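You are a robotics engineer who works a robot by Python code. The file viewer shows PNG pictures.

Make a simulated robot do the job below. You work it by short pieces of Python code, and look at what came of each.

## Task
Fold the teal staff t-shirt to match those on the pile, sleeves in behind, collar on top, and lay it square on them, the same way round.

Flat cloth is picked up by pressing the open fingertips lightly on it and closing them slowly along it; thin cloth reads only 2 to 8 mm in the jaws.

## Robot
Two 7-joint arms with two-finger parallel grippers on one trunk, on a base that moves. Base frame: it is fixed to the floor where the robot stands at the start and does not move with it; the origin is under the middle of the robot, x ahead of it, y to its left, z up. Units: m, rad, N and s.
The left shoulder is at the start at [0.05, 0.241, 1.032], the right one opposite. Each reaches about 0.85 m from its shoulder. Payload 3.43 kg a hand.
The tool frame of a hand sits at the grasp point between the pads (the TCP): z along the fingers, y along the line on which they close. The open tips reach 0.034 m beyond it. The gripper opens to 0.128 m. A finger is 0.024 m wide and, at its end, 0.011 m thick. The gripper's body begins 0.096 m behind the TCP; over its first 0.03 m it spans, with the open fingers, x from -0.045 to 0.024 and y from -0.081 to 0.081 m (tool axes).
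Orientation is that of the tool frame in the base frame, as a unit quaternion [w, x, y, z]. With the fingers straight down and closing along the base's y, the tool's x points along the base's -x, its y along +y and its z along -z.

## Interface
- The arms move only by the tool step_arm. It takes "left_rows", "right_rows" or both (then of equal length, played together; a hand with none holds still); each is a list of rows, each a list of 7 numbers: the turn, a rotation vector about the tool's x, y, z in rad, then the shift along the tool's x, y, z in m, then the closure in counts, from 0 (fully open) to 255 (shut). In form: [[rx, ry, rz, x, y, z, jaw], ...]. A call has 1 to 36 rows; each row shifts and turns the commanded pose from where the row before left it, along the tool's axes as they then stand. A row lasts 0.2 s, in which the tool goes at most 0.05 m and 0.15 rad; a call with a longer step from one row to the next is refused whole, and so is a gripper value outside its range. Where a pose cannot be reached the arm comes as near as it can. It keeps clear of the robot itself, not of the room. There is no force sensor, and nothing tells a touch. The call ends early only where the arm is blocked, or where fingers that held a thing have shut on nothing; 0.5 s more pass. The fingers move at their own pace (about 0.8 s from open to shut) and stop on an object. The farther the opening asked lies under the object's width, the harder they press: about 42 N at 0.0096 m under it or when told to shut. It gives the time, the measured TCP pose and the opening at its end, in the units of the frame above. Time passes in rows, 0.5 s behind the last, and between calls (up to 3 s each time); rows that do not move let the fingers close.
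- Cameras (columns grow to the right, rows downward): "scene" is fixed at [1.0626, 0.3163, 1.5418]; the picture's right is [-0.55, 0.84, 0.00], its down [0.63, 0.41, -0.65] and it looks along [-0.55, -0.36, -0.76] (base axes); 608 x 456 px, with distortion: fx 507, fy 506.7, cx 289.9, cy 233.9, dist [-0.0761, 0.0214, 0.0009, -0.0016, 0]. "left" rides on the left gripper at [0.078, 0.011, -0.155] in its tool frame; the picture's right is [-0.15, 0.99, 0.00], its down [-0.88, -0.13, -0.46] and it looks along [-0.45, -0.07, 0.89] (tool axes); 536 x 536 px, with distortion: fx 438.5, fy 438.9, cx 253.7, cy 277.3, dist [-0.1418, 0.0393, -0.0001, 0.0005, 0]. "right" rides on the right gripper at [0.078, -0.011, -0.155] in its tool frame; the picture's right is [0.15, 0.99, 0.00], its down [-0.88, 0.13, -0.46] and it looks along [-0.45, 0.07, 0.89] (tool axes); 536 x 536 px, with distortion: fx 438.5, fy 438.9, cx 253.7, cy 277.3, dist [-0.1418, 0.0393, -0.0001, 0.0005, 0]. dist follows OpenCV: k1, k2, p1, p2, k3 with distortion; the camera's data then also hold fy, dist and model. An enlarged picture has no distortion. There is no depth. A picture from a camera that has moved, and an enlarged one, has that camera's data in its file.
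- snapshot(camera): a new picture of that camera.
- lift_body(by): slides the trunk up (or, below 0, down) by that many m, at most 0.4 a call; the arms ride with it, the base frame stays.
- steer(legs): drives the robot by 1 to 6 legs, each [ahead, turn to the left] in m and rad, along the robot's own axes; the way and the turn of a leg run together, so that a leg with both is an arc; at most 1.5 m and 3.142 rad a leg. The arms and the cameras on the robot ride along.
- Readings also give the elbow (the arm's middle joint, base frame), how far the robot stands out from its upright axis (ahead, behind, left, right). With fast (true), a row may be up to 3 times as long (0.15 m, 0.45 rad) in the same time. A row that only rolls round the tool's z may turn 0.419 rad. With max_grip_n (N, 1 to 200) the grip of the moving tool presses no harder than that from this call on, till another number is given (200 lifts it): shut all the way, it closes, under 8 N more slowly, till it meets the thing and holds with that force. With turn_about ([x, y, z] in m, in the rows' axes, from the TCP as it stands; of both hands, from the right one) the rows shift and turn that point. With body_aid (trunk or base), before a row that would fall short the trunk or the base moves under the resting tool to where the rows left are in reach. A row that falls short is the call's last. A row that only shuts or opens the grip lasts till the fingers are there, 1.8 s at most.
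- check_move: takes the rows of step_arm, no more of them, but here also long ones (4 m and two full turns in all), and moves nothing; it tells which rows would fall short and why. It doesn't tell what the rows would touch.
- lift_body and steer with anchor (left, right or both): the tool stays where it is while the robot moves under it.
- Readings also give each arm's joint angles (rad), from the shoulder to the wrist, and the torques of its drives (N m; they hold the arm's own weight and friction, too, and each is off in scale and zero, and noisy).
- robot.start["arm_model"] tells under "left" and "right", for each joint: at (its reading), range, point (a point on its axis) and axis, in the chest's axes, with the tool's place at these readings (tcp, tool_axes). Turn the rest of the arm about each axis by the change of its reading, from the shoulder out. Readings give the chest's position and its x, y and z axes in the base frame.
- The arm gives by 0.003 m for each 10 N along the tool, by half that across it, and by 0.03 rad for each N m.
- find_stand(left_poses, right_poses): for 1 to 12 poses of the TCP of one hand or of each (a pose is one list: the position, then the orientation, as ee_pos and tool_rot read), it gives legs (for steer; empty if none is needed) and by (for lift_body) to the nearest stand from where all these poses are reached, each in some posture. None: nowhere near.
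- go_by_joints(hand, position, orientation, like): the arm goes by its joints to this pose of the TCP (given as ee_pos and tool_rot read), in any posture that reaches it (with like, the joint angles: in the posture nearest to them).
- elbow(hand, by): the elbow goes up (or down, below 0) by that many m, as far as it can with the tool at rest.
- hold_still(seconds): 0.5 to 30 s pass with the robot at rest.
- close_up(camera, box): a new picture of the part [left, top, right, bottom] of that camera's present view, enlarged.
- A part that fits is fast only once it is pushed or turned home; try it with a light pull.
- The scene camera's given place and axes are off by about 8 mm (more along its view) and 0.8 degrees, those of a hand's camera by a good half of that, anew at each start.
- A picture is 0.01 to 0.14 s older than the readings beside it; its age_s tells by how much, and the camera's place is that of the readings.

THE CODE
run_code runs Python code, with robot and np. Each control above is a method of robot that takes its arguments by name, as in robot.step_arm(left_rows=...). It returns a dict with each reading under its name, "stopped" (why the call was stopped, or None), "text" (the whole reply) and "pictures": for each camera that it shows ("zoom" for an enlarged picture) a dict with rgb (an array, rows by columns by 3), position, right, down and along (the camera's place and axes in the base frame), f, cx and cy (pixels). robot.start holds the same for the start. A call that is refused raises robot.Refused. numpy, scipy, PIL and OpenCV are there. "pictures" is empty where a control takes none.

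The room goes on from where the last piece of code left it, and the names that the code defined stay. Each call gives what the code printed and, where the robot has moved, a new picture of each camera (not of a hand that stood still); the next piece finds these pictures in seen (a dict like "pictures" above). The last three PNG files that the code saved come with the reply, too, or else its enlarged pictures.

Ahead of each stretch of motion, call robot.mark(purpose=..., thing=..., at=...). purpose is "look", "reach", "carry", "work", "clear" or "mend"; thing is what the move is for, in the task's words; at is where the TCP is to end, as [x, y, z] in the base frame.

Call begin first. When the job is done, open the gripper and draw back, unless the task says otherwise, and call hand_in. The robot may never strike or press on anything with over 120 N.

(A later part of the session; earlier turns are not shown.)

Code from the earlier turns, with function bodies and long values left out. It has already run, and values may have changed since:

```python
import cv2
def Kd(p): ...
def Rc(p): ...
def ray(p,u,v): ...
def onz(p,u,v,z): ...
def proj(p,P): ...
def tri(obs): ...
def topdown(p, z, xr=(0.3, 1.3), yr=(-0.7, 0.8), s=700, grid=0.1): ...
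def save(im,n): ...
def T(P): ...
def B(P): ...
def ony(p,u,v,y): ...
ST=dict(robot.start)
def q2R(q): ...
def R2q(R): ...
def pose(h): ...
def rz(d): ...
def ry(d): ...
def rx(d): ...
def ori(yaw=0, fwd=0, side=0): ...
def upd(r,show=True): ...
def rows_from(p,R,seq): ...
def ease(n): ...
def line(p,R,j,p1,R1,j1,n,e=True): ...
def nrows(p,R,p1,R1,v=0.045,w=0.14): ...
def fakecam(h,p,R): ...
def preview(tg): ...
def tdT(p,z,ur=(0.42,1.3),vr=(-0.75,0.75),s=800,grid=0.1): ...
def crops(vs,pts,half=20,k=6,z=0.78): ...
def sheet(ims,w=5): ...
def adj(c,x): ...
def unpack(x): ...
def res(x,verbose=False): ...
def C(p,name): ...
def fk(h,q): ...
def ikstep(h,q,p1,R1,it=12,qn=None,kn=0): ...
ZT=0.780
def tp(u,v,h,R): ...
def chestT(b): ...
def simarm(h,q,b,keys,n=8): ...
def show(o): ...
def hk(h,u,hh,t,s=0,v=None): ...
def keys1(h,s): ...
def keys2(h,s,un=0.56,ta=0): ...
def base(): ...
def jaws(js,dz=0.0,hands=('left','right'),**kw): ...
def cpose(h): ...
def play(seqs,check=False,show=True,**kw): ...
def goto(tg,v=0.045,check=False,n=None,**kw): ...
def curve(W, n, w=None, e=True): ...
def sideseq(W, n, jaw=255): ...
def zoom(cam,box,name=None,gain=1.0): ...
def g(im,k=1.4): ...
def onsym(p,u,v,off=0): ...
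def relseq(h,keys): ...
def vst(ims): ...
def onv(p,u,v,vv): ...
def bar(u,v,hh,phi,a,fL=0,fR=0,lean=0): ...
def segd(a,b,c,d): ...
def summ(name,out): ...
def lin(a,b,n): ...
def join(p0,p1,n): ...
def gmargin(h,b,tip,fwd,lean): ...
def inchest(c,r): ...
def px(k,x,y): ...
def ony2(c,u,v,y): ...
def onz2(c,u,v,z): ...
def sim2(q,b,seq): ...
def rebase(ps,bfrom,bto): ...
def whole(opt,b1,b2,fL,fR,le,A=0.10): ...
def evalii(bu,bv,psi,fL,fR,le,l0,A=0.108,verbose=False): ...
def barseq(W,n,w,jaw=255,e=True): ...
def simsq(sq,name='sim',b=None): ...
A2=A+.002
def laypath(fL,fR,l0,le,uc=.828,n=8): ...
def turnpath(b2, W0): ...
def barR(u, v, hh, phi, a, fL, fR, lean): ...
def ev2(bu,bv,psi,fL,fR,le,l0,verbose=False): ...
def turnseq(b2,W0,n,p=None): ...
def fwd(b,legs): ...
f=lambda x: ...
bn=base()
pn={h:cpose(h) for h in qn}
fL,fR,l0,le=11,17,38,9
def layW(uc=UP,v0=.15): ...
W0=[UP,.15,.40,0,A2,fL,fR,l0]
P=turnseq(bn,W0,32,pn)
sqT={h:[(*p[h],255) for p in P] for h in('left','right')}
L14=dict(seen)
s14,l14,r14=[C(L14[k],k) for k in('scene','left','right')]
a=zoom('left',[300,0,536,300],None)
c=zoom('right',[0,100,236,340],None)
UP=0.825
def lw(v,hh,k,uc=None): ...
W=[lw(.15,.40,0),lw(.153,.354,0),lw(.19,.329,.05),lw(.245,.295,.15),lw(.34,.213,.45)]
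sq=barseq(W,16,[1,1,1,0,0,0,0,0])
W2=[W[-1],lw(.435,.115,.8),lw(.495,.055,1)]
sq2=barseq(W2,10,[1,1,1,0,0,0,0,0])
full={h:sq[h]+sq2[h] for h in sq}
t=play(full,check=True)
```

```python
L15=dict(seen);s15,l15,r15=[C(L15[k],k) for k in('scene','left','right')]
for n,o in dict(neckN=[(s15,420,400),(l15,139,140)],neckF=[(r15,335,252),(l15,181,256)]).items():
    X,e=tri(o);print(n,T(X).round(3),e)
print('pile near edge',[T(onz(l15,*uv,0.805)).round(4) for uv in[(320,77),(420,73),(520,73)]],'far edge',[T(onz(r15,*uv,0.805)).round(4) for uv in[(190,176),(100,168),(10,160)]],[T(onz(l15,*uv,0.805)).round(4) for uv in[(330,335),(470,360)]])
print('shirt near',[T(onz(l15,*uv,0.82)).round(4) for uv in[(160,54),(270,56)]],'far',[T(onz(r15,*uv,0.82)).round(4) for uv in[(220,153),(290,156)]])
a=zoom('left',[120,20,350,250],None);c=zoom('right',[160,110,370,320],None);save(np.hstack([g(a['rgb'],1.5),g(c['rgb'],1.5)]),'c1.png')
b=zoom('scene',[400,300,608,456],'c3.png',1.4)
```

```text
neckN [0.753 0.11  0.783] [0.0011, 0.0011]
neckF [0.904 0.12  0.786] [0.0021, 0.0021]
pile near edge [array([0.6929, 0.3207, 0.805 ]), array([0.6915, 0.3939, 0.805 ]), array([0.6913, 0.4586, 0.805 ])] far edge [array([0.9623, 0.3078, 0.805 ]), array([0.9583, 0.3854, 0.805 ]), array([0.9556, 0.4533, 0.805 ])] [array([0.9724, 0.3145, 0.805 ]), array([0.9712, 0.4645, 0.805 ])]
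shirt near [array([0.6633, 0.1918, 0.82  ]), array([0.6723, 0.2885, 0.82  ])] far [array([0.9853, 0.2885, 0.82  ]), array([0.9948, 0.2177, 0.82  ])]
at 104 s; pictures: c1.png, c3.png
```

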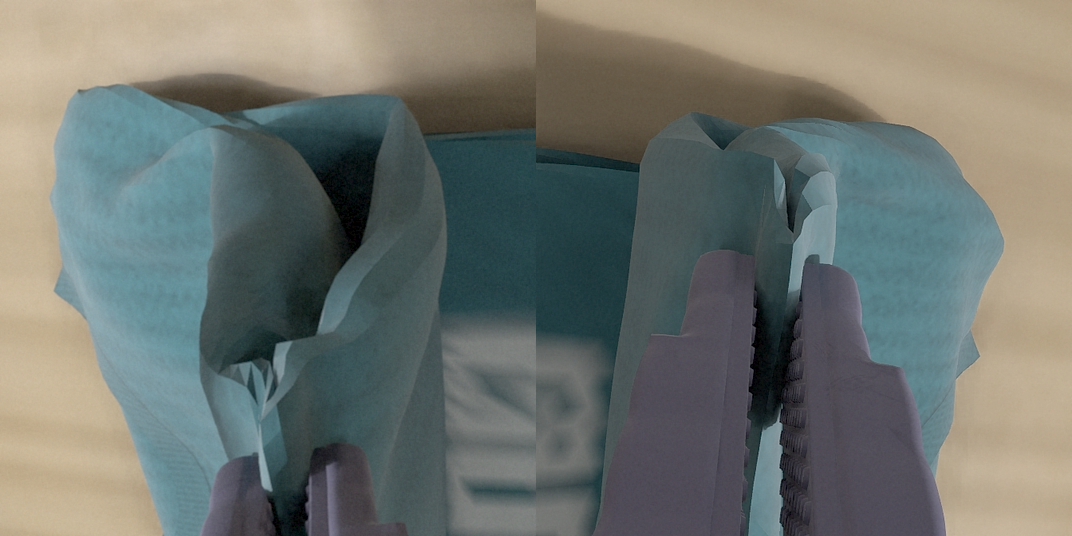

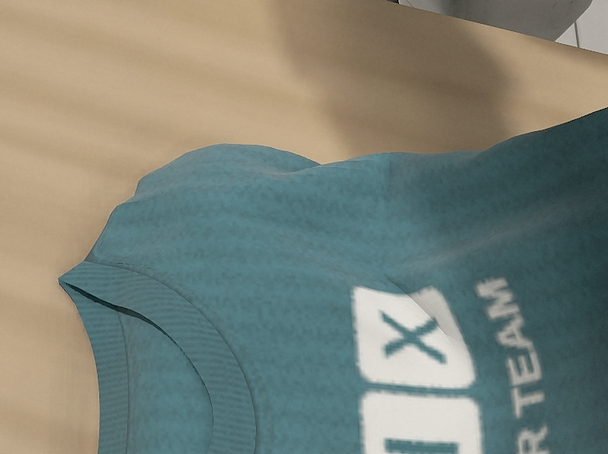

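```python
UP=0.827
W2=[lw(.34,.213,.45,0.825),lw(.44,.12,.8),lw(.498,.05,1)];sq2=barseq(W2,14,[1,1,1,0,0,0,0,0])
t=play(sq2,check=True);print(t)
if t.startswith('every'): r=play(sq2)
```

```text
every row is in reach
t 107.6 stopped None
left tcpT [0.7097 0.5001 0.8673] open 0.0073 elbowT [0.514 0.737 1.264] q [1.812, 0.255, -2.218, 1.772, 1.611, -0.716, 1.075]
right tcpT [0.9279 0.4995 0.8664] open 0.0073 elbowT [0.707 0.292 1.174] q [1.503, -0.136, -2.058, 0.585, 1.588, -1.274, -1.983]
baseT [0.312 0.319] 23.0 chest z 1.2035 out [0.7, 0.28, 0.37, 0.3]
cmd-meas {'left': array([-0.0002,  0.0031, -0.0043]), 'right': array([ 0.0002,  0.0035, -0.0043])}
at 108 s; pictures: scene, right, left
```

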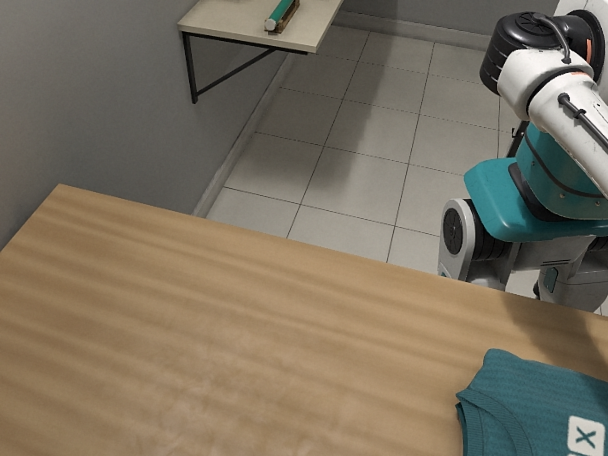

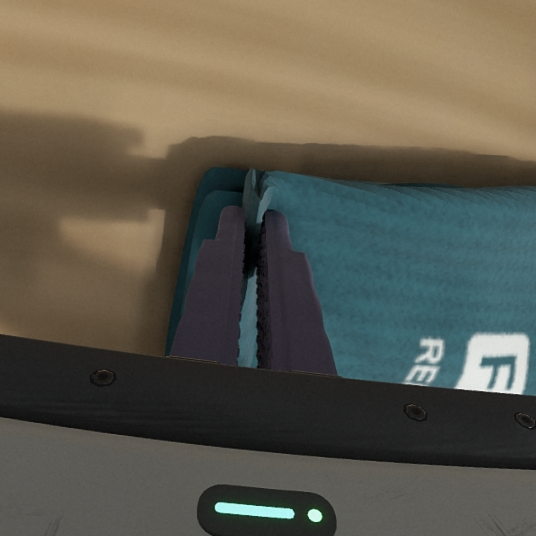

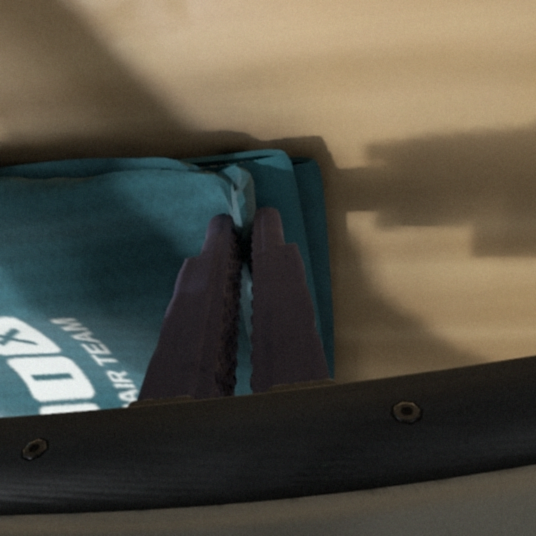

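```python
L16=dict(seen);s16,l16,r16=[C(L16[k],k) for k in('scene','left','right')]
print(ST['left_joint torques'],ST['right_joint torques'])
print('pile foldN top',T(onz(l16,286,150,0.80)).round(4),'low',T(onz(l16,317,160,0.786)).round(4),'foldF',T(onz(r16,212,193,0.81)).round(4),T(onz(r16,208,170,0.79)).round(4))
a=zoom('left',[0,90,360,330],None);c=zoom('right',[150,110,536,360],None);save(vst([g(a['rgb'],1.4),g(c['rgb'],1.4)]),'c1.png')
b=zoom('scene',[430,320,608,456],'c3.png',1.4)
save(np.hstack([tdT(c,0.825,ur=(0.6,1.05),vr=(0.1,0.6),s=1000,grid=0.05) for c in(s16,l16,r16)]),'td1.png')
```

```text
[11.86, 0.27, 0.29, -1.37, -0.48, -1.35, -0.01] [14.8, -1.88, 2.97, -1.42, 0.31, 1.3, 0.14]
pile foldN top [0.6912 0.5124 0.8   ] low [0.7037 0.5257 0.786 ] foldF [0.9526 0.5129 0.81  ] [0.965  0.5146 0.79  ]
at 108 s; pictures: c1.png, c3.png, td1.png
```

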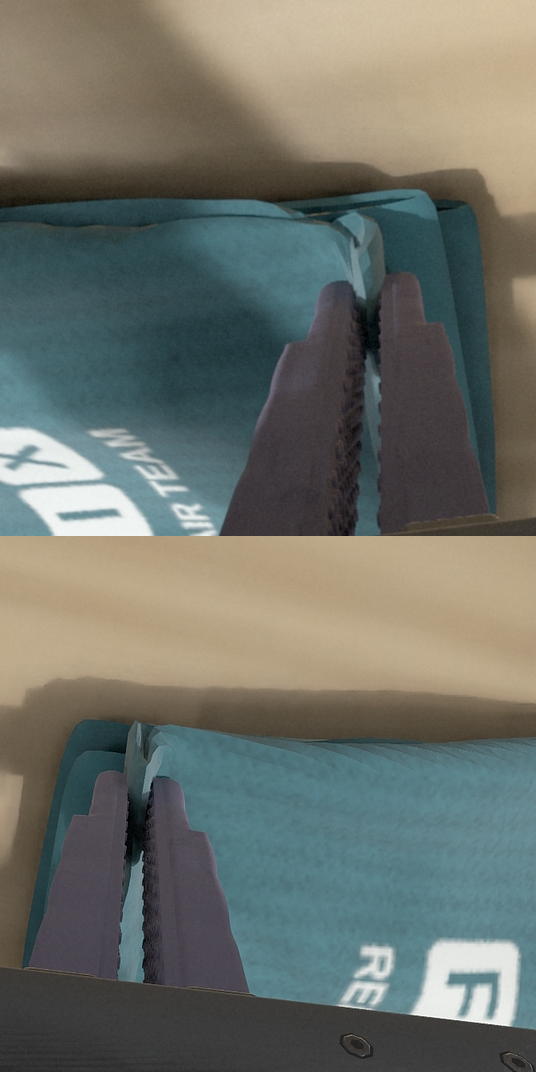

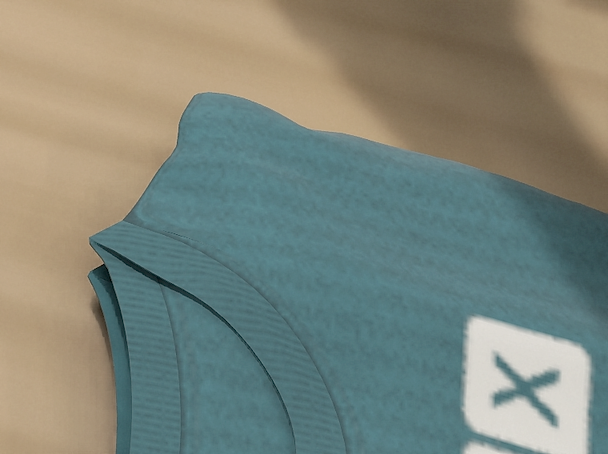

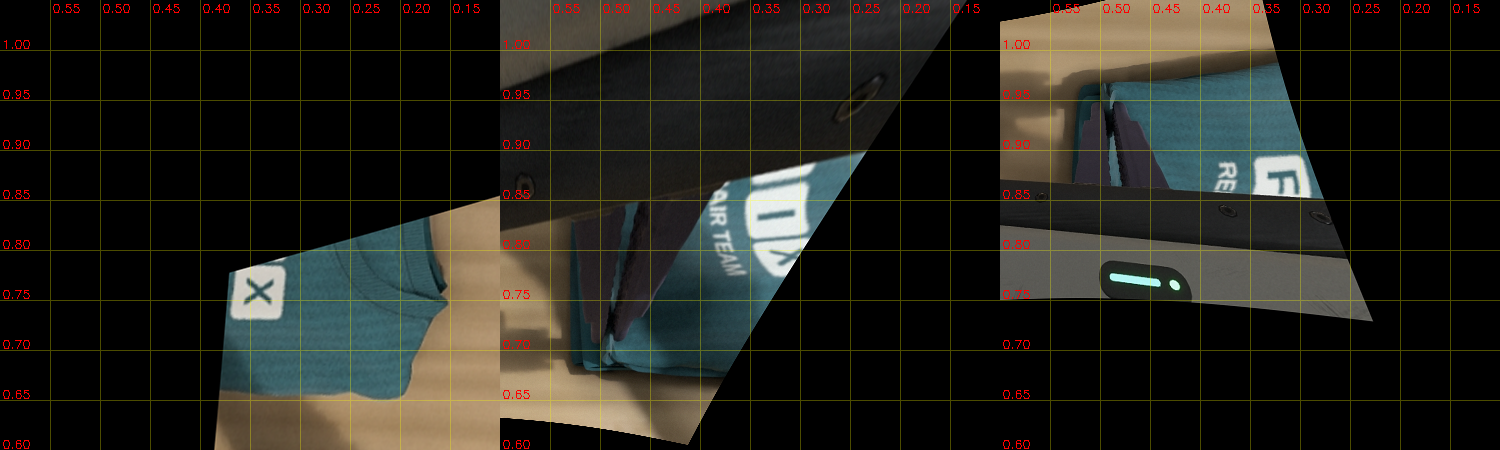

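```python
K=[(.498,.058,9,255),(.499,.060,10,222),(.500,.061,11,208),(.501,.063,11,200),(.502,.067,11,194),(.504,.078,11,188),(.505,.10,11,175)]
S_=curve([[.505,.10,11,175],[.49,.17,12,100],[.44,.27,14,0]],8,np.array([1,1,0,0]),e=False)
K+=[tuple(x) for x in S_]
sq={h:[(*bar(UP,v,hh,0,A2,fL,fR,ln)[h],j) for v,hh,ln,j in K] for h in('left','right')}
t=play(sq,check=True);print(t)
if t.startswith('every'):
    robot.mark(purpose='clear',thing='folded teal staff t-shirt on the pile',at=[float(x) for x in sq['left'][-1][0]])
    r=play(sq)
```

```text
every row is in reach
t 111.2 stopped None
left tcpT [0.7093 0.4484 1.0827] open 0.1277 elbowT [0.474 0.732 1.358] q [2.126, 0.3, -1.873, 1.768, 2.061, -1.058, 0.962]
right tcpT [0.9277 0.4475 1.0813] open 0.128 elbowT [0.721 0.235 1.305] q [1.925, 0.056, -1.962, 0.895, 1.703, -1.621, -2.026]
baseT [0.312 0.319] 23.0 chest z 1.2042 out [0.68, 0.28, 0.37, 0.31]
cmd-meas {'left': array([ 0.0002, -0.0003, -0.0003]), 'right': array([0.0004, 0.0003, 0.0002])}
at 111 s; pictures: scene, right, left
```

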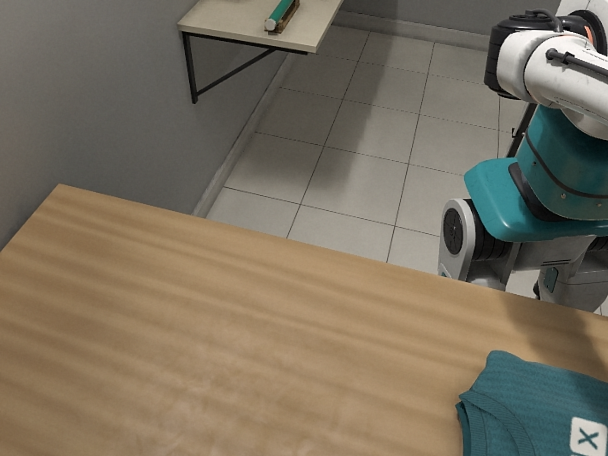

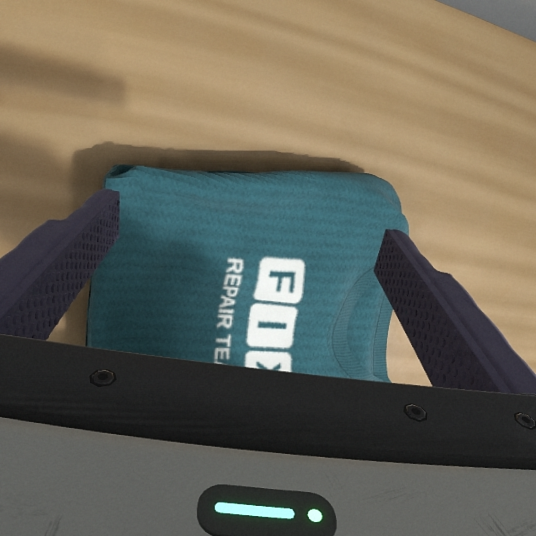

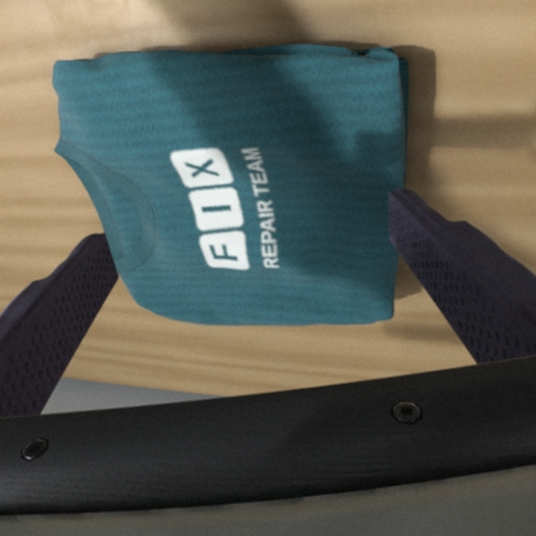

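```python
L17=dict(seen);s17,l17,r17=[C(L17[k],k) for k in('scene','left','right')]
zl17=zoom('left',[30,0,450,420],None);zr17=zoom('right',[60,100,440,400],None)
for n,o in dict(F=[(l17,247,268),(r17,260,259)],Fb=[(l17,206,267),(r17,304,261)],R=[(l17,277,267),(r17,227,259)],neckN=[(l17,55,150),(s17,458,396)],shN=[(l17,56,63),(s17,491,351)],X=[(l17,172,152),(s17,571,417)],shF=[(l17,160,316),(r17,380,179)],foldF=[(l17,392,320),(r17,107,178)]).items():
    X,e=tri(o);print(n,T(X).round(3),e)
PILE=np.array([[0.692,0.195],[0.74,0.178],[0.754,0.159],[0.83,0.18],[0.902,0.164],[0.96,0.20],[0.963,0.30],[0.955,0.513],[0.69,0.513]])
def ov(c,z,s=1100,ur=(0.6,1.06),vr=(0.1,0.58)):
    im=g(tdT(c,z,ur=ur,vr=vr,s=s,grid=0.05),1.2).copy()
    cv2.polylines(im,[np.c_[(vr[1]-PILE[:,1])*s,(ur[1]-PILE[:,0])*s].astype(np.int32)],True,(255,0,0),1);return im
save(np.hstack([ov(c,0.83) for c in(l17,r17,s17)]),'td1.png')
a=zoom('left',[30,10,240,220],None);a2=zoom('left',[230,10,440,220],None);c=zoom('right',[250,110,440,300],None);c2=zoom('right',[60,110,250,300],None)
save(vst([np.hstack([g(a['rgb'],1.4),g(a2['rgb'],1.4)]),np.hstack([g(c2['rgb'],1.4),g(c['rgb'],1.4)])]),'c1.png')
```

```text
F [0.895 0.363 0.843] [0.0008, 0.0008]
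Fb [0.897 0.313 0.839] [0.0012, 0.0012]
R [0.892 0.397 0.845] [0.0005, 0.0005]
neckN [0.749 0.158 0.822] [0.0018, 0.0018]
shN [0.661 0.202 0.824] [0.0022, 0.0022]
X [0.751 0.312 0.851] [0.0031, 0.0031]
shF [0.995 0.223 0.821] [0.0068, 0.0068]
foldF [0.953 0.517 0.856] [0.0015, 0.0015]
at 111 s; pictures: td1.png, c1.png
```

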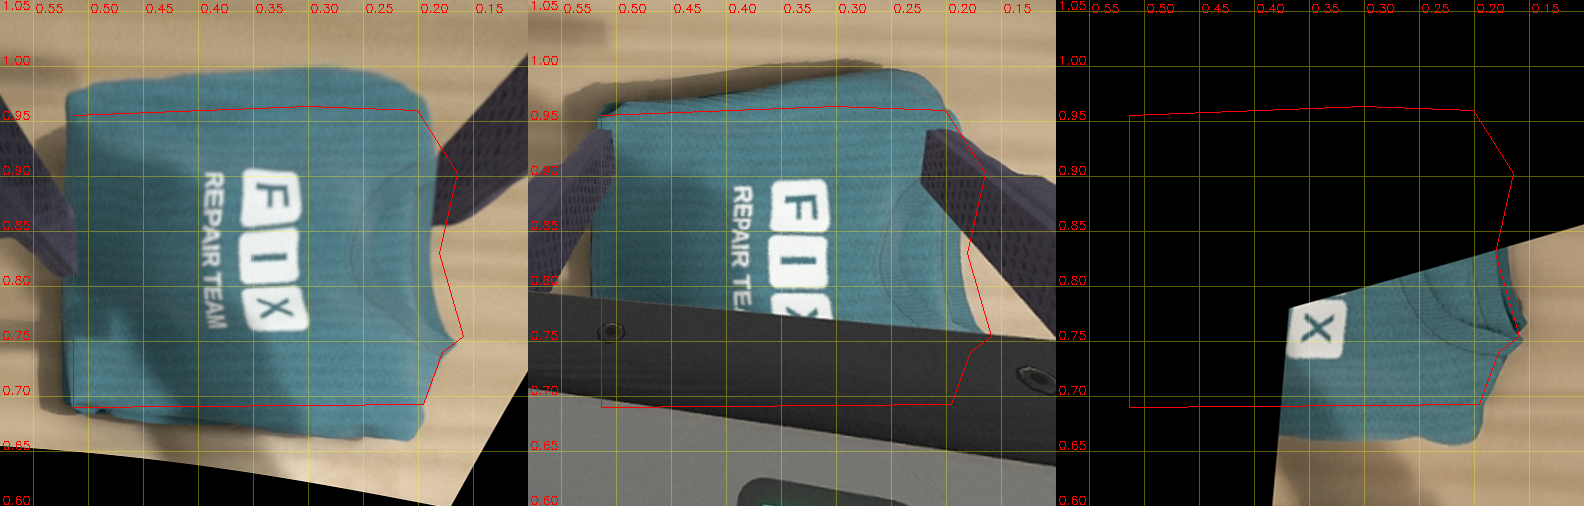

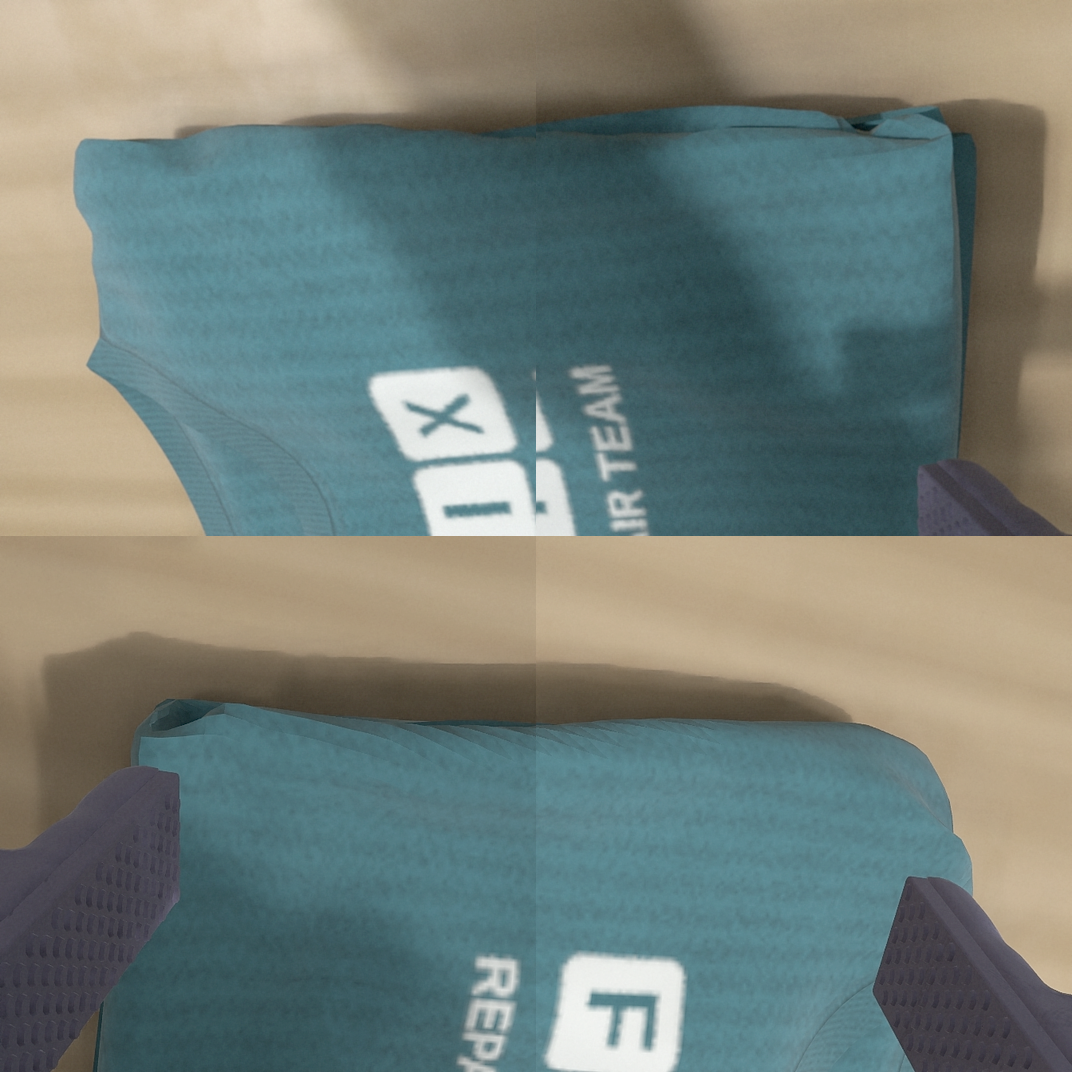

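```python
from scipy.ndimage import gaussian_filter, uniform_filter
def warpz(c,z,ur,vr,s):
    cc=dict(c);cc['rgb']=c['rgb'];im=tdT(cc,z,ur=ur,vr=vr,s=s,grid=0).astype(np.float32)
    return im[...,1],im.sum(2)>0
def sweep(cs,ur=(0.63,1.03),vr=(0.13,0.55),s=1000,zs=np.arange(0.80,0.875,0.0015),win=25,blur=1.3):
    best=None;vol=[]
    for z in zs:
        I=[]
        for c in cs:
            im,m=warpz(c,z,ur,vr,s);im=np.log(im+5);I.append((gaussian_filter(im,blur)-gaussian_filter(im,5),m))
        a,b=I[0][0],I[1][0];m=uniform_filter((I[0][1]&I[1][1]).astype(float),win+10)>0.98
        vol.append(m*gaussian_filter(a*b,win/3)/np.sqrt(gaussian_filter(a*a,win/3)*gaussian_filter(b*b,win/3)+1e-12))
    vol=np.array(vol);return zs[vol.argmax(0)],vol.max(0)
zs17=zoom('scene',[440,330,608,456],None)
outs=[]
for pair in((zl17,zr17),(zl17,zs17)):
    Z,Q=sweep(pair)
    im=cv2.applyColorMap(np.clip((Z-0.80)/0.075*255,0,255).astype(np.uint8),cv2.COLORMAP_TURBO)[...,::-1].copy();im[Q<0.45]=0
    cv2.polylines(im,[np.c_[(0.55-PILE[:,1])*1000,(1.03-PILE[:,0])*1000].astype(np.int32)],True,(255,255,255),1);outs.append(im)
    print('v  ',np.arange(0.2,0.51,0.04).round(2))
    for u in np.arange(0.99,0.655,-0.025):
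        print('%.3f'%u,' '.join(('%.3f'%Z[int((1.03-u)*1000),int((0.55-v)*1000)] if Q[int((1.03-u)*1000),int((0.55-v)*1000)]>0.5 else '  -  ') for v in np.arange(0.2,0.51,0.04)))
save(np.hstack(outs),'c1.png');save(g(zs17['rgb'],1.4),'c2.png');save(g(zr17['rgb'],1.3),'c3.png')
```

```text
v   [0.2  0.24 0.28 0.32 0.36 0.4  0.44 0.48]
0.990   -   0.827 0.828 0.833   -     -   0.828 0.830
0.965 0.840 0.810 0.809   -     -     -   0.843   -  
0.940   -   0.806 0.837 0.837   -     -     -     -  
0.915   -     -   0.836 0.837 0.840   -   0.840 0.846
0.890   -     -   0.827 0.839 0.842 0.845   -   0.845
0.865   -     -   0.843 0.840 0.834 0.800 0.831   -  
0.840   -   0.842 0.842 0.804 0.834 0.830 0.828   -  
0.815 0.815 0.828 0.839 0.803 0.833 0.831 0.843 0.833
0.790 0.818   -     -   0.839 0.834 0.834 0.845   -  
0.765   -   0.818   -   0.815   -     -     -     -  
0.740   -     -     -     -     -     -     -     -  
0.715   -     -     -     -     -     -     -     -  
0.690   -     -     -     -     -     -     -     -  
0.665   -     -     -     -     -     -     -     -  
v   [0.2  0.24 0.28 0.32 0.36 0.4  0.44 0.48]
0.990   -     -     -     -     -     -     -     -  
0.965   -     -     -     -     -     -     -     -  
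0.940   -     -     -     -     -     -     -     -  
0.915   -     -     -     -     -     -     -     -  
0.890   -     -     -     -     -     -     -     -  
0.865   -     -     -     -     -     -     -     -  
0.840   -     -     -     -     -     -     -     -  
0.815   -     -     -     -     -     -     -     -  
0.790   -     -     -     -     -     -     -     -  
0.765   -     -   0.842   -     -     -     -     -  
0.740   -   0.837 0.825 0.857   -     -     -     -  
0.715   -   0.836 0.863   -     -     -     -     -  
0.690 0.827 0.818 0.848   -     -     -     -     -  
0.665   -   0.833 0.824 0.834   -     -     -     -
at 111 s; pictures: c1.png, c2.png, c3.png
```

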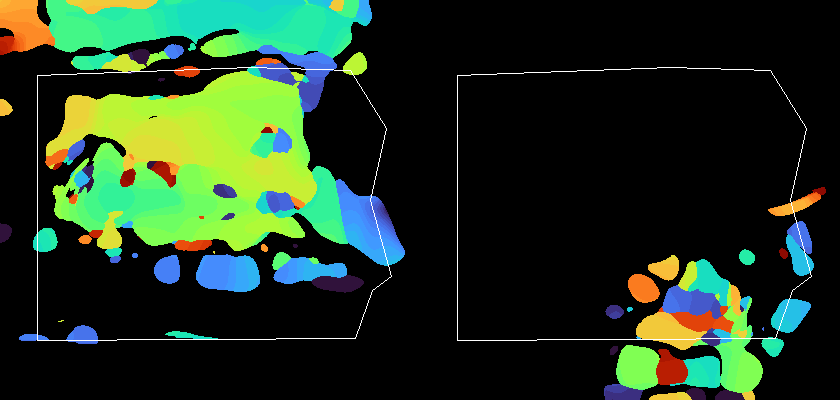

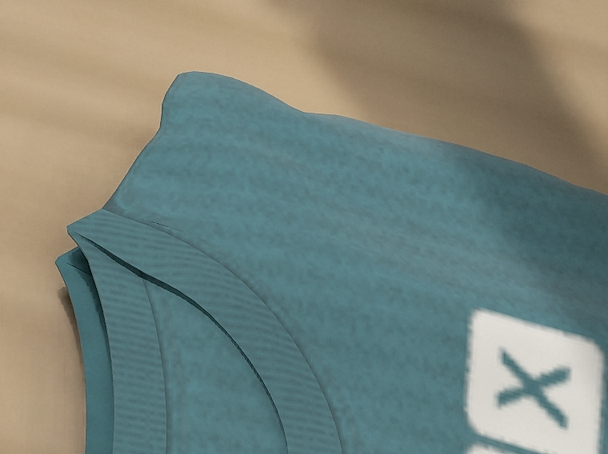

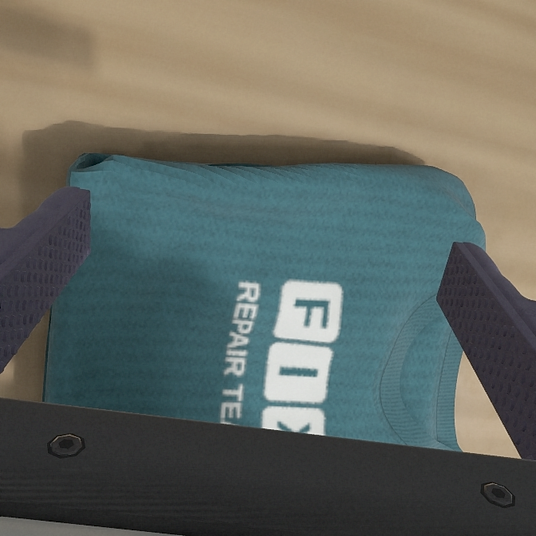

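```python
UP=0.827;VP=0.275
def fork(a,zz,fL=-4,fR=14,yaw=4,vp=None):
    # a: distance of each finger axis (at the tip) from the pile's middle; zz: tip height
    vp=vp or VP
    RL=ori(yaw,fL);RR=ori(180-yaw,fR)
    return {'left':(tp(UP-a,vp,zz-ZT,RL),RL),'right':(tp(UP+a,vp,zz-ZT,RR),RR)}
bn=base();qn={h:np.array(ST[h+'_joint angles']) for h in('left','right')};pn={h:cpose(h) for h in qn}
for psi in(23,15,12,9,6):
  for fR_ in(14,20):
    b2=(bn[0],bn[1],psi,bn[3])
    q,o=sim2(qn,b2,join(rebase(pn,bn,b2),fork(.2,.87,fR=fR_),8)+[fork(.2,.808,fR=fR_),fork(.17,.808,fR=fR_),fork(.15,.812,fR=fR_),fork(.125,.826,fR=fR_)])
    summ('%d %d'%(psi,fR_),o)
for h,(p,R) in fork(.15,.81).items():
    print(h,[T(p+R@np.array([-0.012,s*0.047,0.034])).round(3) for s in(-1,1)])
```

```text
23 14 d0.148 | l e0.022 marg0.00 q4min1.03 ch0.03 [ 1.3 -0.4 -1.7  1.   1.5 -1.5  1.2] | r e0.000 marg0.45 q4min0.99 ch0.17 [ 1.7  0.7 -2.1  1.5  1.4 -1.  -1.8] Rv0.04 Lv0.71
23 20 d0.127 | l e0.022 marg0.00 q4min1.03 ch0.03 [ 1.3 -0.4 -1.7  1.   1.5 -1.5  1.2] | r e0.000 marg0.40 q4min1.01 ch0.17 [ 1.7  0.7 -2.2  1.6  1.3 -1.  -1.6] Rv0.04 Lv0.71
15 14 d0.140 | l e0.000 marg0.01 q4min1.20 ch0.05 [ 1.7 -0.4 -2.2  1.2  2.1 -1.1  1.2] | r e0.000 marg0.45 q4min0.75 ch0.16 [ 1.6  0.5 -2.1  1.3  1.5 -1.  -1.9] Rv0.05 Lv0.69
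15 20 d0.122 | l e0.000 marg0.01 q4min1.20 ch0.05 [ 1.7 -0.4 -2.2  1.2  2.1 -1.1  1.2] | r e0.000 marg0.44 q4min0.96 ch0.17 [ 1.7  0.5 -2.1  1.4  1.3 -1.  -1.7] Rv0.04 Lv0.69
12 14 d0.136 | l e0.000 marg0.06 q4min1.26 ch0.05 [ 1.7 -0.3 -2.2  1.3  2.1 -1.1  1.2] | r e0.000 marg0.45 q4min0.60 ch0.16 [ 1.6  0.4 -2.   1.2  1.5 -1.  -2. ] Rv0.06 Lv0.68
12 20 d0.119 | l e0.000 marg0.06 q4min1.26 ch0.05 [ 1.7 -0.3 -2.2  1.3  2.1 -1.1  1.2] | r e0.000 marg0.46 q4min0.85 ch0.16 [ 1.6  0.4 -2.1  1.4  1.4 -1.  -1.8] Rv0.05 Lv0.68
9 14 d0.132 | l e0.000 marg0.10 q4min1.32 ch0.06 [ 1.8 -0.3 -2.2  1.3  2.  -1.   1.3] | r e0.000 marg0.32 q4min0.36 ch0.16 [ 1.6  0.3 -2.   1.1  1.6 -1.  -2. ] Rv0.06 Lv0.66
9 20 d0.116 | l e0.000 marg0.10 q4min1.32 ch0.06 [ 1.8 -0.3 -2.2  1.3  2.  -1.   1.3] | r e0.000 marg0.46 q4min0.73 ch0.16 [ 1.6  0.3 -2.1  1.3  1.4 -1.  -1.8] Rv0.05 Lv0.66
6 14 d0.125 | l e0.000 marg0.15 q4min1.38 ch0.06 [ 1.8 -0.2 -2.2  1.4  2.  -1.   1.3] | r e0.010 marg0.25 q4min0.28 ch0.15 [ 1.5  0.2 -2.   1.1  1.5 -1.1 -2.1] Rv0.07 Lv0.65
6 20 d0.113 | l e0.000 marg0.15 q4min1.38 ch0.06 [ 1.8 -0.2 -2.2  1.4  2.  -1.   1.3] | r e0.000 marg0.44 q4min0.57 ch0.16 [ 1.6  0.3 -2.1  1.2  1.4 -1.  -1.9] Rv0.06 Lv0.65
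left [array([0.692, 0.229, 0.809]), array([0.686, 0.323, 0.809])]
right [array([0.969, 0.323, 0.808]), array([0.962, 0.229, 0.806])]
at 111 s; pictures: none, as the robot has not moved
```

```python
JF=85
robot.mark(purpose='mend',thing='folded teal staff t-shirt: press the spread side folds in, square with the pile',at=[float(x) for x in fork(.153,.81)['left'][0]])
r=upd(robot.steer(legs=[[0.0,float(np.radians(13-bn[2]))]]));CMD={}
if not r['stopped']:
    hi=fork(.198,.875);rest=[fork(a,zz) for a,zz in[(.2,.848),(.2,.826),(.197,.813),(.19,.809),(.182,.809),(.174,.809),(.167,.809),(.161,.81),(.156,.811),(.153,.812)]]
    sq={h:line(*cpose(h),0,*hi[h],JF,7,e=False)+[(*p[h],JF) for p in rest] for h in('left','right')}
    simsq(sq);t=play(sq,check=True);print(t)
    if t.startswith('every'): r=play(sq);print(ST['left_joint torques'],ST['right_joint torques'])
```

```text
t 112.6 stopped None
left tcpT [0.7251 0.3761 1.0825] open 0.1277 elbowT [0.544 0.698 1.358] q [2.124, 0.3, -1.871, 1.768, 2.059, -1.058, 0.963]
right tcpT [0.94   0.3375 1.0812] open 0.128 elbowT [0.7   0.163 1.305] q [1.923, 0.058, -1.958, 0.895, 1.703, -1.623, -2.019]
baseT [0.306 0.321] 12.9 chest z 1.2042 out [0.68, 0.28, 0.37, 0.31]
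sim d0.169 | l e0.000 marg0.05 q4min1.36 ch0.05 [ 1.8 -0.3 -2.2  1.4  2.  -1.   1.3] | r e0.000 marg0.46 q4min0.69 ch0.16 [ 1.5  0.4 -2.   1.1  1.6 -1.  -2.1] Rv0.07 Lv0.68
every row is in reach
t 116.4 stopped None
left tcpT [0.6726 0.2747 0.8459] open 0.0855 elbowT [0.615 0.539 1.202] q [1.587, -0.26, -2.005, 1.353, 1.777, -1.166, 1.382]
right tcpT [0.9748 0.2746 0.8469] open 0.0854 elbowT [0.723 0.072 1.188] q [1.536, 0.367, -2.0, 1.058, 1.536, -1.018, -2.091]
baseT [0.306 0.321] 12.9 chest z 1.2064 out [0.69, 0.28, 0.3, 0.41]
cmd-meas {'left': array([0.0038, 0.0003, 0.    ]), 'right': array([-0.003 ,  0.0004, -0.0019])}
[14.65, 1.22, 4.69, -3.78, -1.41, 0.23, 0.34] [13.31, -0.68, 3.14, 1.44, 1.57, -1.11, 0.4]
at 116 s; pictures: scene, right, left
```

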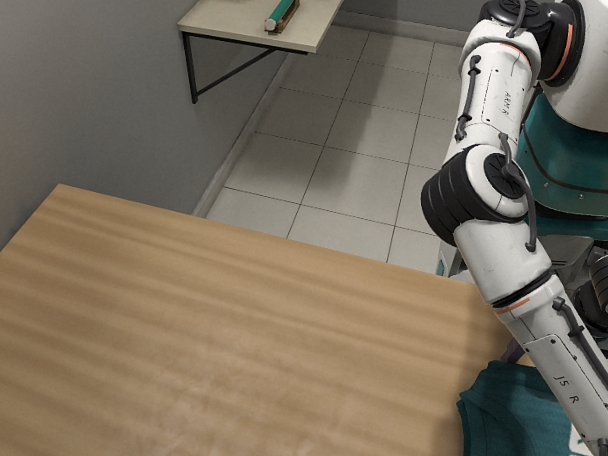

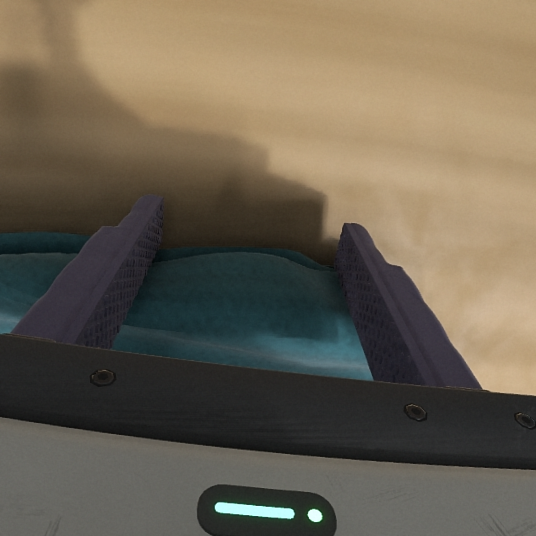

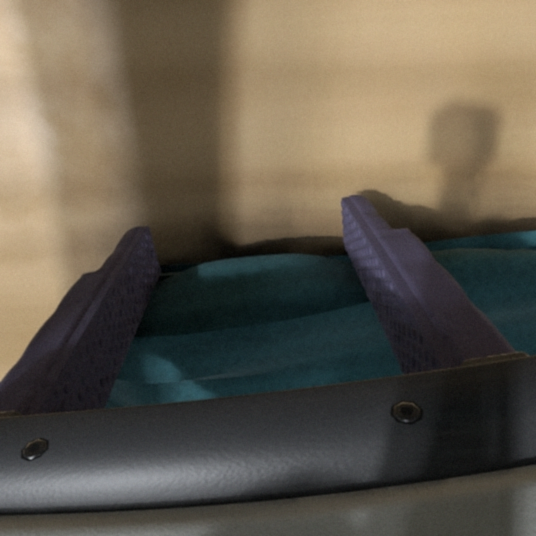

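```python
L18=dict(seen);s18,l18,r18=[C(L18[k],k) for k in('scene','left','right')]
a=zoom('left',[100,170,440,430],None);c=zoom('right',[90,160,430,420],None);save(vst([g(a['rgb'],1.7),g(c['rgb'],1.7)]),'c1.png')
b=zoom('scene',[440,330,608,456],'c2.png',1.5)
print([T(onz(l18,*uv,0.82)).round(3) for uv in[(165,272),(280,254),(345,255),(480,240)]],[T(onz(r18,*uv,0.82)).round(3) for uv in[(335,268),(260,249),(160,250),(40,233)]])
```

```text
[array([0.681, 0.237, 0.82 ]), array([0.677, 0.289, 0.82 ]), array([0.68 , 0.317, 0.82 ]), array([0.678, 0.379, 0.82 ])] [array([0.969, 0.233, 0.82 ]), array([0.976, 0.27 , 0.82 ]), array([0.971, 0.317, 0.82 ]), array([0.975, 0.376, 0.82 ])]
at 120 s; pictures: c1.png, c2.png
```

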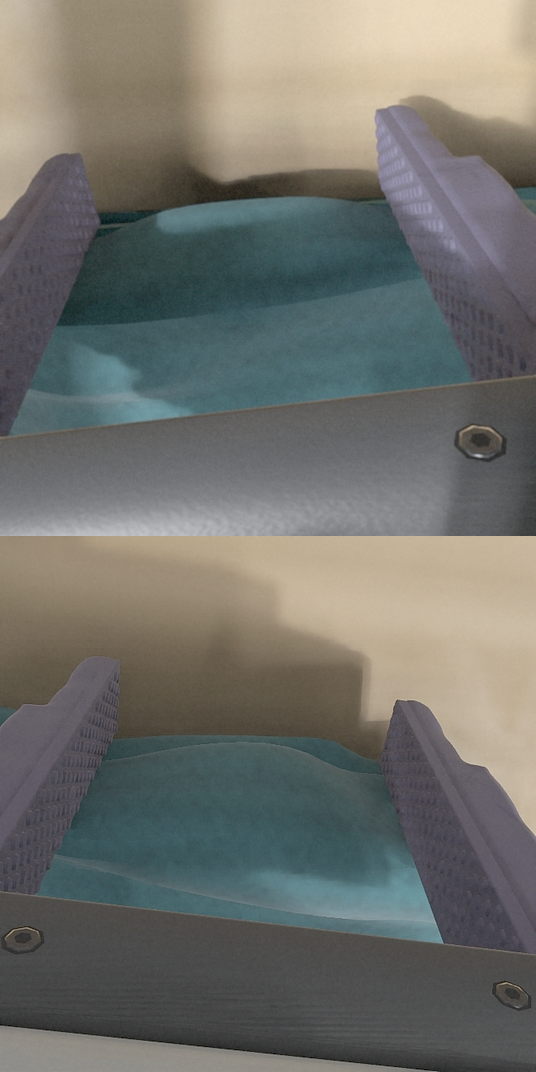

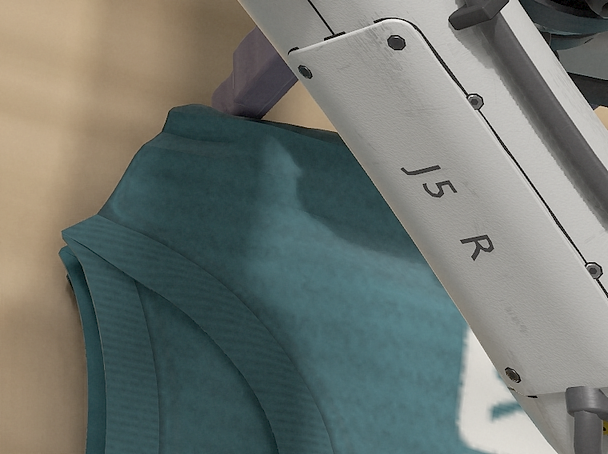

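```python
rest=[fork(a,zz) for a,zz in[(.158,.812),(.164,.812),(.172,.813),(.181,.814),(.190,.816),(.196,.819)]]
sq={h:[(*p[h],JF) for p in rest] for h in('left','right')}
r=play(sq)
```

```text
t 125.0 stopped None
left tcpT [0.6332 0.2751 0.8534] open 0.0857 elbowT [0.616 0.544 1.22 ] q [1.648, -0.244, -2.014, 1.539, 1.747, -1.117, 1.557]
right tcpT [1.0143 0.275  0.8518] open 0.0855 elbowT [0.722 0.11  1.169] q [1.475, 0.243, -1.922, 0.717, 1.623, -1.072, -2.323]
baseT [0.306 0.321] 12.9 chest z 1.2056 out [0.73, 0.28, 0.3, 0.37]
cmd-meas {'left': array([ 0.0002, -0.0001, -0.0005]), 'right': array([0.0005, 0.    , 0.0002])}
at 125 s; pictures: scene, right, left
```

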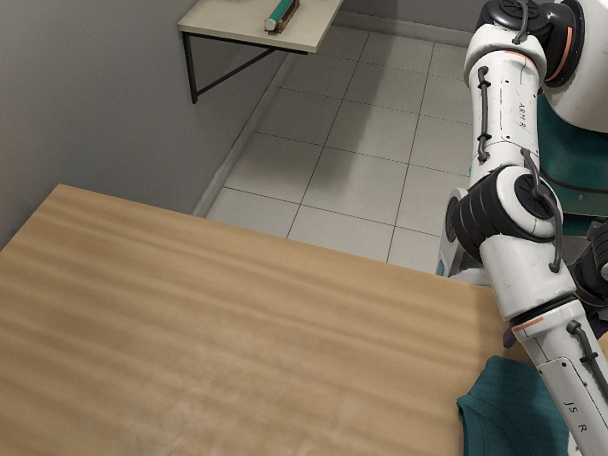

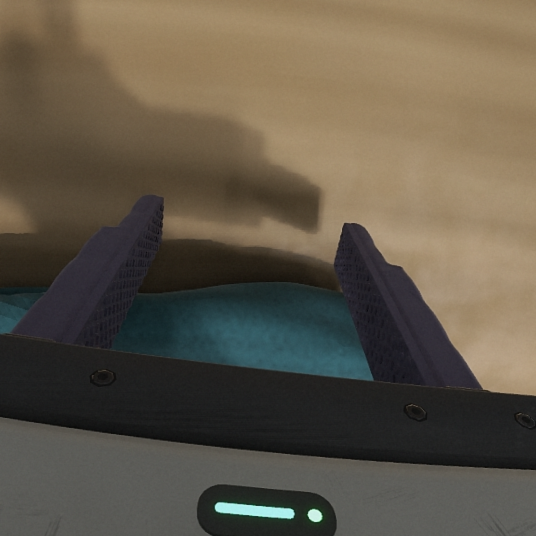

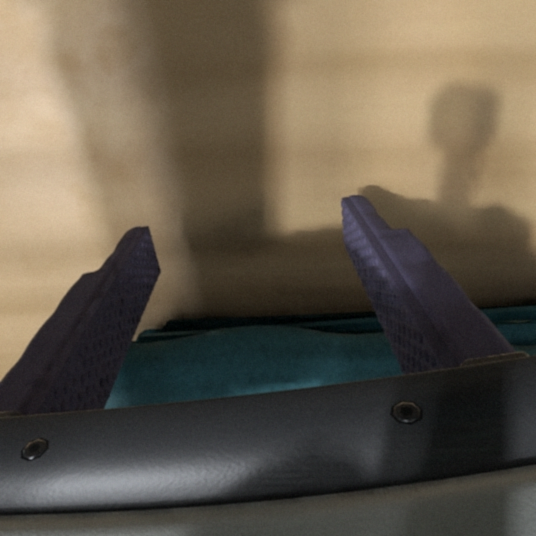

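```python
L19=dict(seen);s19,l19,r19=[C(L19[k],k) for k in('scene','left','right')]
for zz in(0.815,0.83):
    print(zz,'near',[T(onz(l19,*uv,zz)).round(3)[:2] for uv in[(135,342),(200,332),(265,325),(340,335),(380,333),(500,322)]])
    print(zz,'far',[T(onz(r19,*uv,zz)).round(3)[:2] for uv in[(338,292),(280,282),(220,286),(150,294),(30,290)]])
print('pile bottom near',T(onz(l19,180,320,0.783)).round(3),T(onz(l19,350,312,0.783)).round(3))
print('corner',T(onz(s19,494,356,0.824)).round(3),'before',T(onz(s17,491,351,0.824)).round(3),'pushed',T(onz(s18,491,361,0.824)).round(3))
a=zoom('left',[90,230,410,430],None);c=zoom('right',[60,210,380,410],None);save(vst([g(a['rgb'],1.8),g(c['rgb'],1.8)]),'c1.png')
b=zoom('scene',[440,330,608,456],'c2.png',1.5)
```

```text
0.815 near [array([0.685, 0.212]), array([0.681, 0.247]), array([0.68, 0.28]), array([0.688, 0.318]), array([0.689, 0.339]), array([0.688, 0.403])]
0.815 far [array([0.994, 0.228]), array([0.997, 0.258]), array([0.992, 0.288]), array([0.986, 0.324]), array([0.983, 0.388])]
0.83 near [array([0.676, 0.217]), array([0.673, 0.25 ]), array([0.671, 0.28 ]), array([0.679, 0.315]), array([0.68 , 0.334]), array([0.679, 0.394])]
0.83 far [array([0.997, 0.232]), array([1.  , 0.26]), array([0.996, 0.288]), array([0.99 , 0.321]), array([0.987, 0.38 ])]
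pile bottom near [0.69  0.23  0.783] [0.693 0.329 0.783]
corner [0.666 0.206 0.824] before [0.658 0.201 0.824] pushed [0.676 0.202 0.824]
at 125 s; pictures: c1.png, c2.png
```

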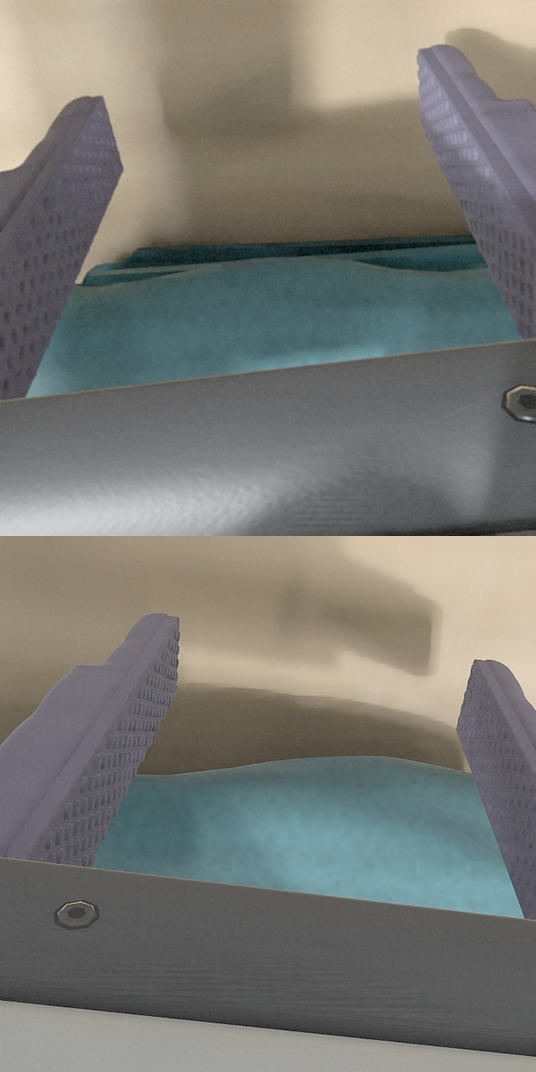

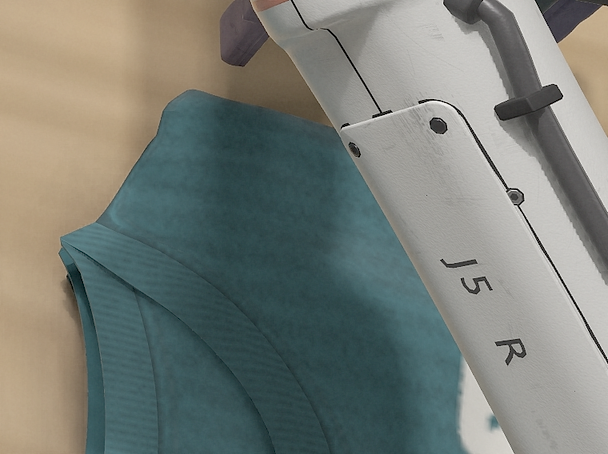

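```python
def fork2(aL,zL,aR,zR,fL,fR,yaw=4,vp=0.281):
    RL=ori(yaw,fL);RR=ori(180-yaw,fR)
    return {'left':(tp(UP-aL,vp,zL-ZT,RL),RL),'right':(tp(UP+aR,vp,zR-ZT,RR),RR)}
JF=120
W=[[.196,.819,.196,.819,-4,14],[.185,.806,.194,.803,-2,13],[.170,.804,.182,.800,-1,12],[.162,.808,.171,.805,0,10],[.157,.819,.161,.818,0,8],[.152,.828,.152,.829,0,6],[.141,.830,.136,.830,0,3],[.130,.830,.118,.830,0,0]]
S_=curve(W,18,np.array([1,1,1,1,0,0]),e=False)
sq={h:[(*fork2(*x)[h],JF) for x in S_] for h in('left','right')}
simsq(sq);t=play(sq,check=True);print(t)
if t.startswith('every'): r=play(sq);print(ST['left_joint torques'],ST['right_joint torques'])
```

```text
sim d0.168 | l e0.000 marg0.15 q4min1.38 ch0.06 [ 1.7 -0.2 -2.   1.4  1.7 -1.1  1.4] | r e0.000 marg0.59 q4min0.62 ch0.18 [ 1.5  0.3 -1.9  0.9  1.7 -1.3 -2.3] Rv0.09 Lv0.55
every row is in reach
t 129.0 stopped None
left tcpT [0.6969 0.2814 0.8641] open 0.0676 elbowT [0.616 0.545 1.221] q [1.656, -0.241, -2.004, 1.382, 1.754, -1.143, 1.408]
right tcpT [0.9452 0.281  0.8646] open 0.0675 elbowT [0.724 0.096 1.181] q [1.517, 0.293, -1.892, 0.853, 1.758, -1.286, -2.306]
baseT [0.306 0.321] 12.9 chest z 1.2039 out [0.71, 0.28, 0.3, 0.38]
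cmd-meas {'left': array([ 0.0001, -0.0004, -0.0001]), 'right': array([-0.0002, -0.    , -0.0006])}
[13.52, -0.5, 4.71, -0.56, -0.28, -0.08, 0.19] [16.73, -0.03, 4.64, -1.62, 0.03, -0.19, -0.1]
at 129 s; pictures: scene, right, left
```

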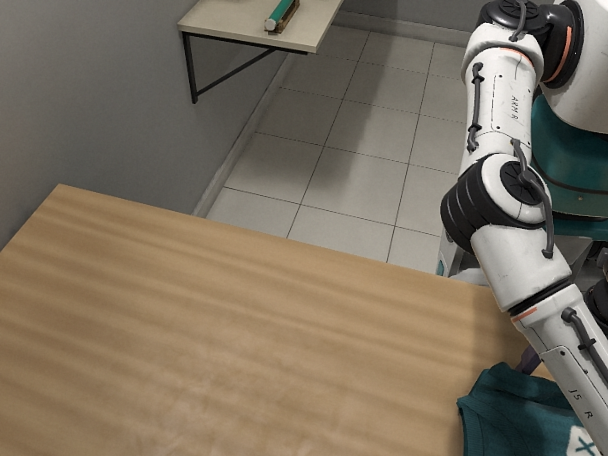

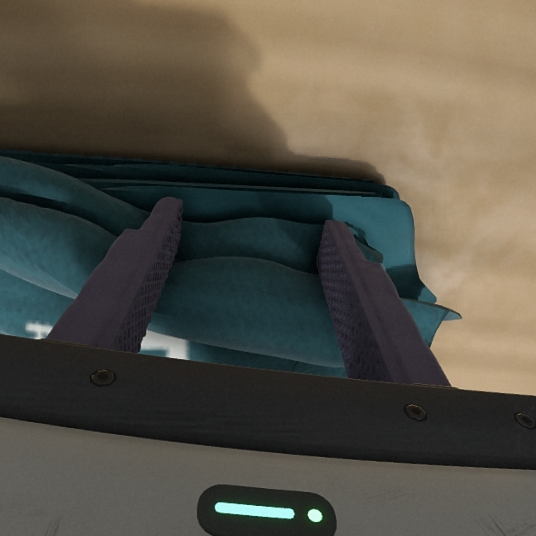

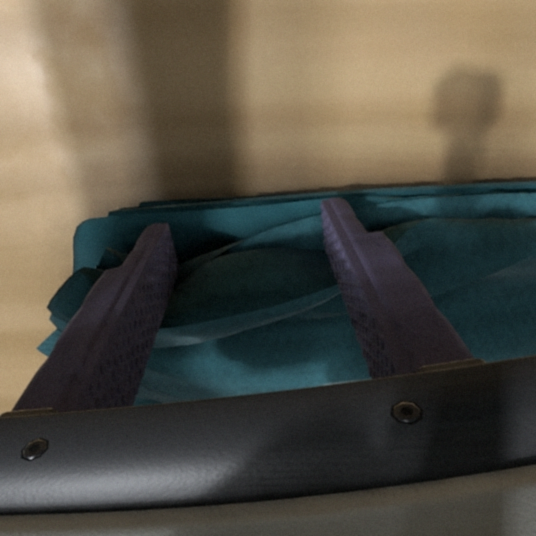

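```python
L20=dict(seen)
a=zoom('left',[20,150,460,430],None);c=zoom('right',[60,130,500,410],None);save(vst([g(a['rgb'],1.7),g(c['rgb'],1.7)]),'c1.png')
b=zoom('scene',[440,330,608,456],'c2.png',1.5)
W=[[.130,.830,.118,.830,0,0],[.145,.829,.14,.829,0,3],[.16,.828,.162,.828,0,8],[.19,.826,.192,.826,-2,13]]
S_=curve(W,10,np.array([1,1,1,1,0,0]),e=True)
sq={h:[(*fork2(*x)[h],JF) for x in S_] for h in('left','right')}
t=play(sq,check=True);print(t)
if t.startswith('every'): r=play(sq)
```

```text
every row is in reach
t 131.5 stopped None
left tcpT [0.6385 0.2808 0.8602] open 0.0678 elbowT [0.616 0.548 1.229] q [1.684, -0.232, -2.016, 1.574, 1.731, -1.108, 1.583]
right tcpT [1.0105 0.281  0.8586] open 0.0675 elbowT [0.722 0.115 1.175] q [1.497, 0.229, -1.943, 0.712, 1.667, -1.093, -2.328]
baseT [0.306 0.321] 12.9 chest z 1.2044 out [0.73, 0.28, 0.3, 0.36]
cmd-meas {'left': array([-0.0003,  0.0002, -0.0002]), 'right': array([ 0.0008, -0.    ,  0.0005])}
at 131 s; pictures: scene, right, left, c1.png, c2.png
```

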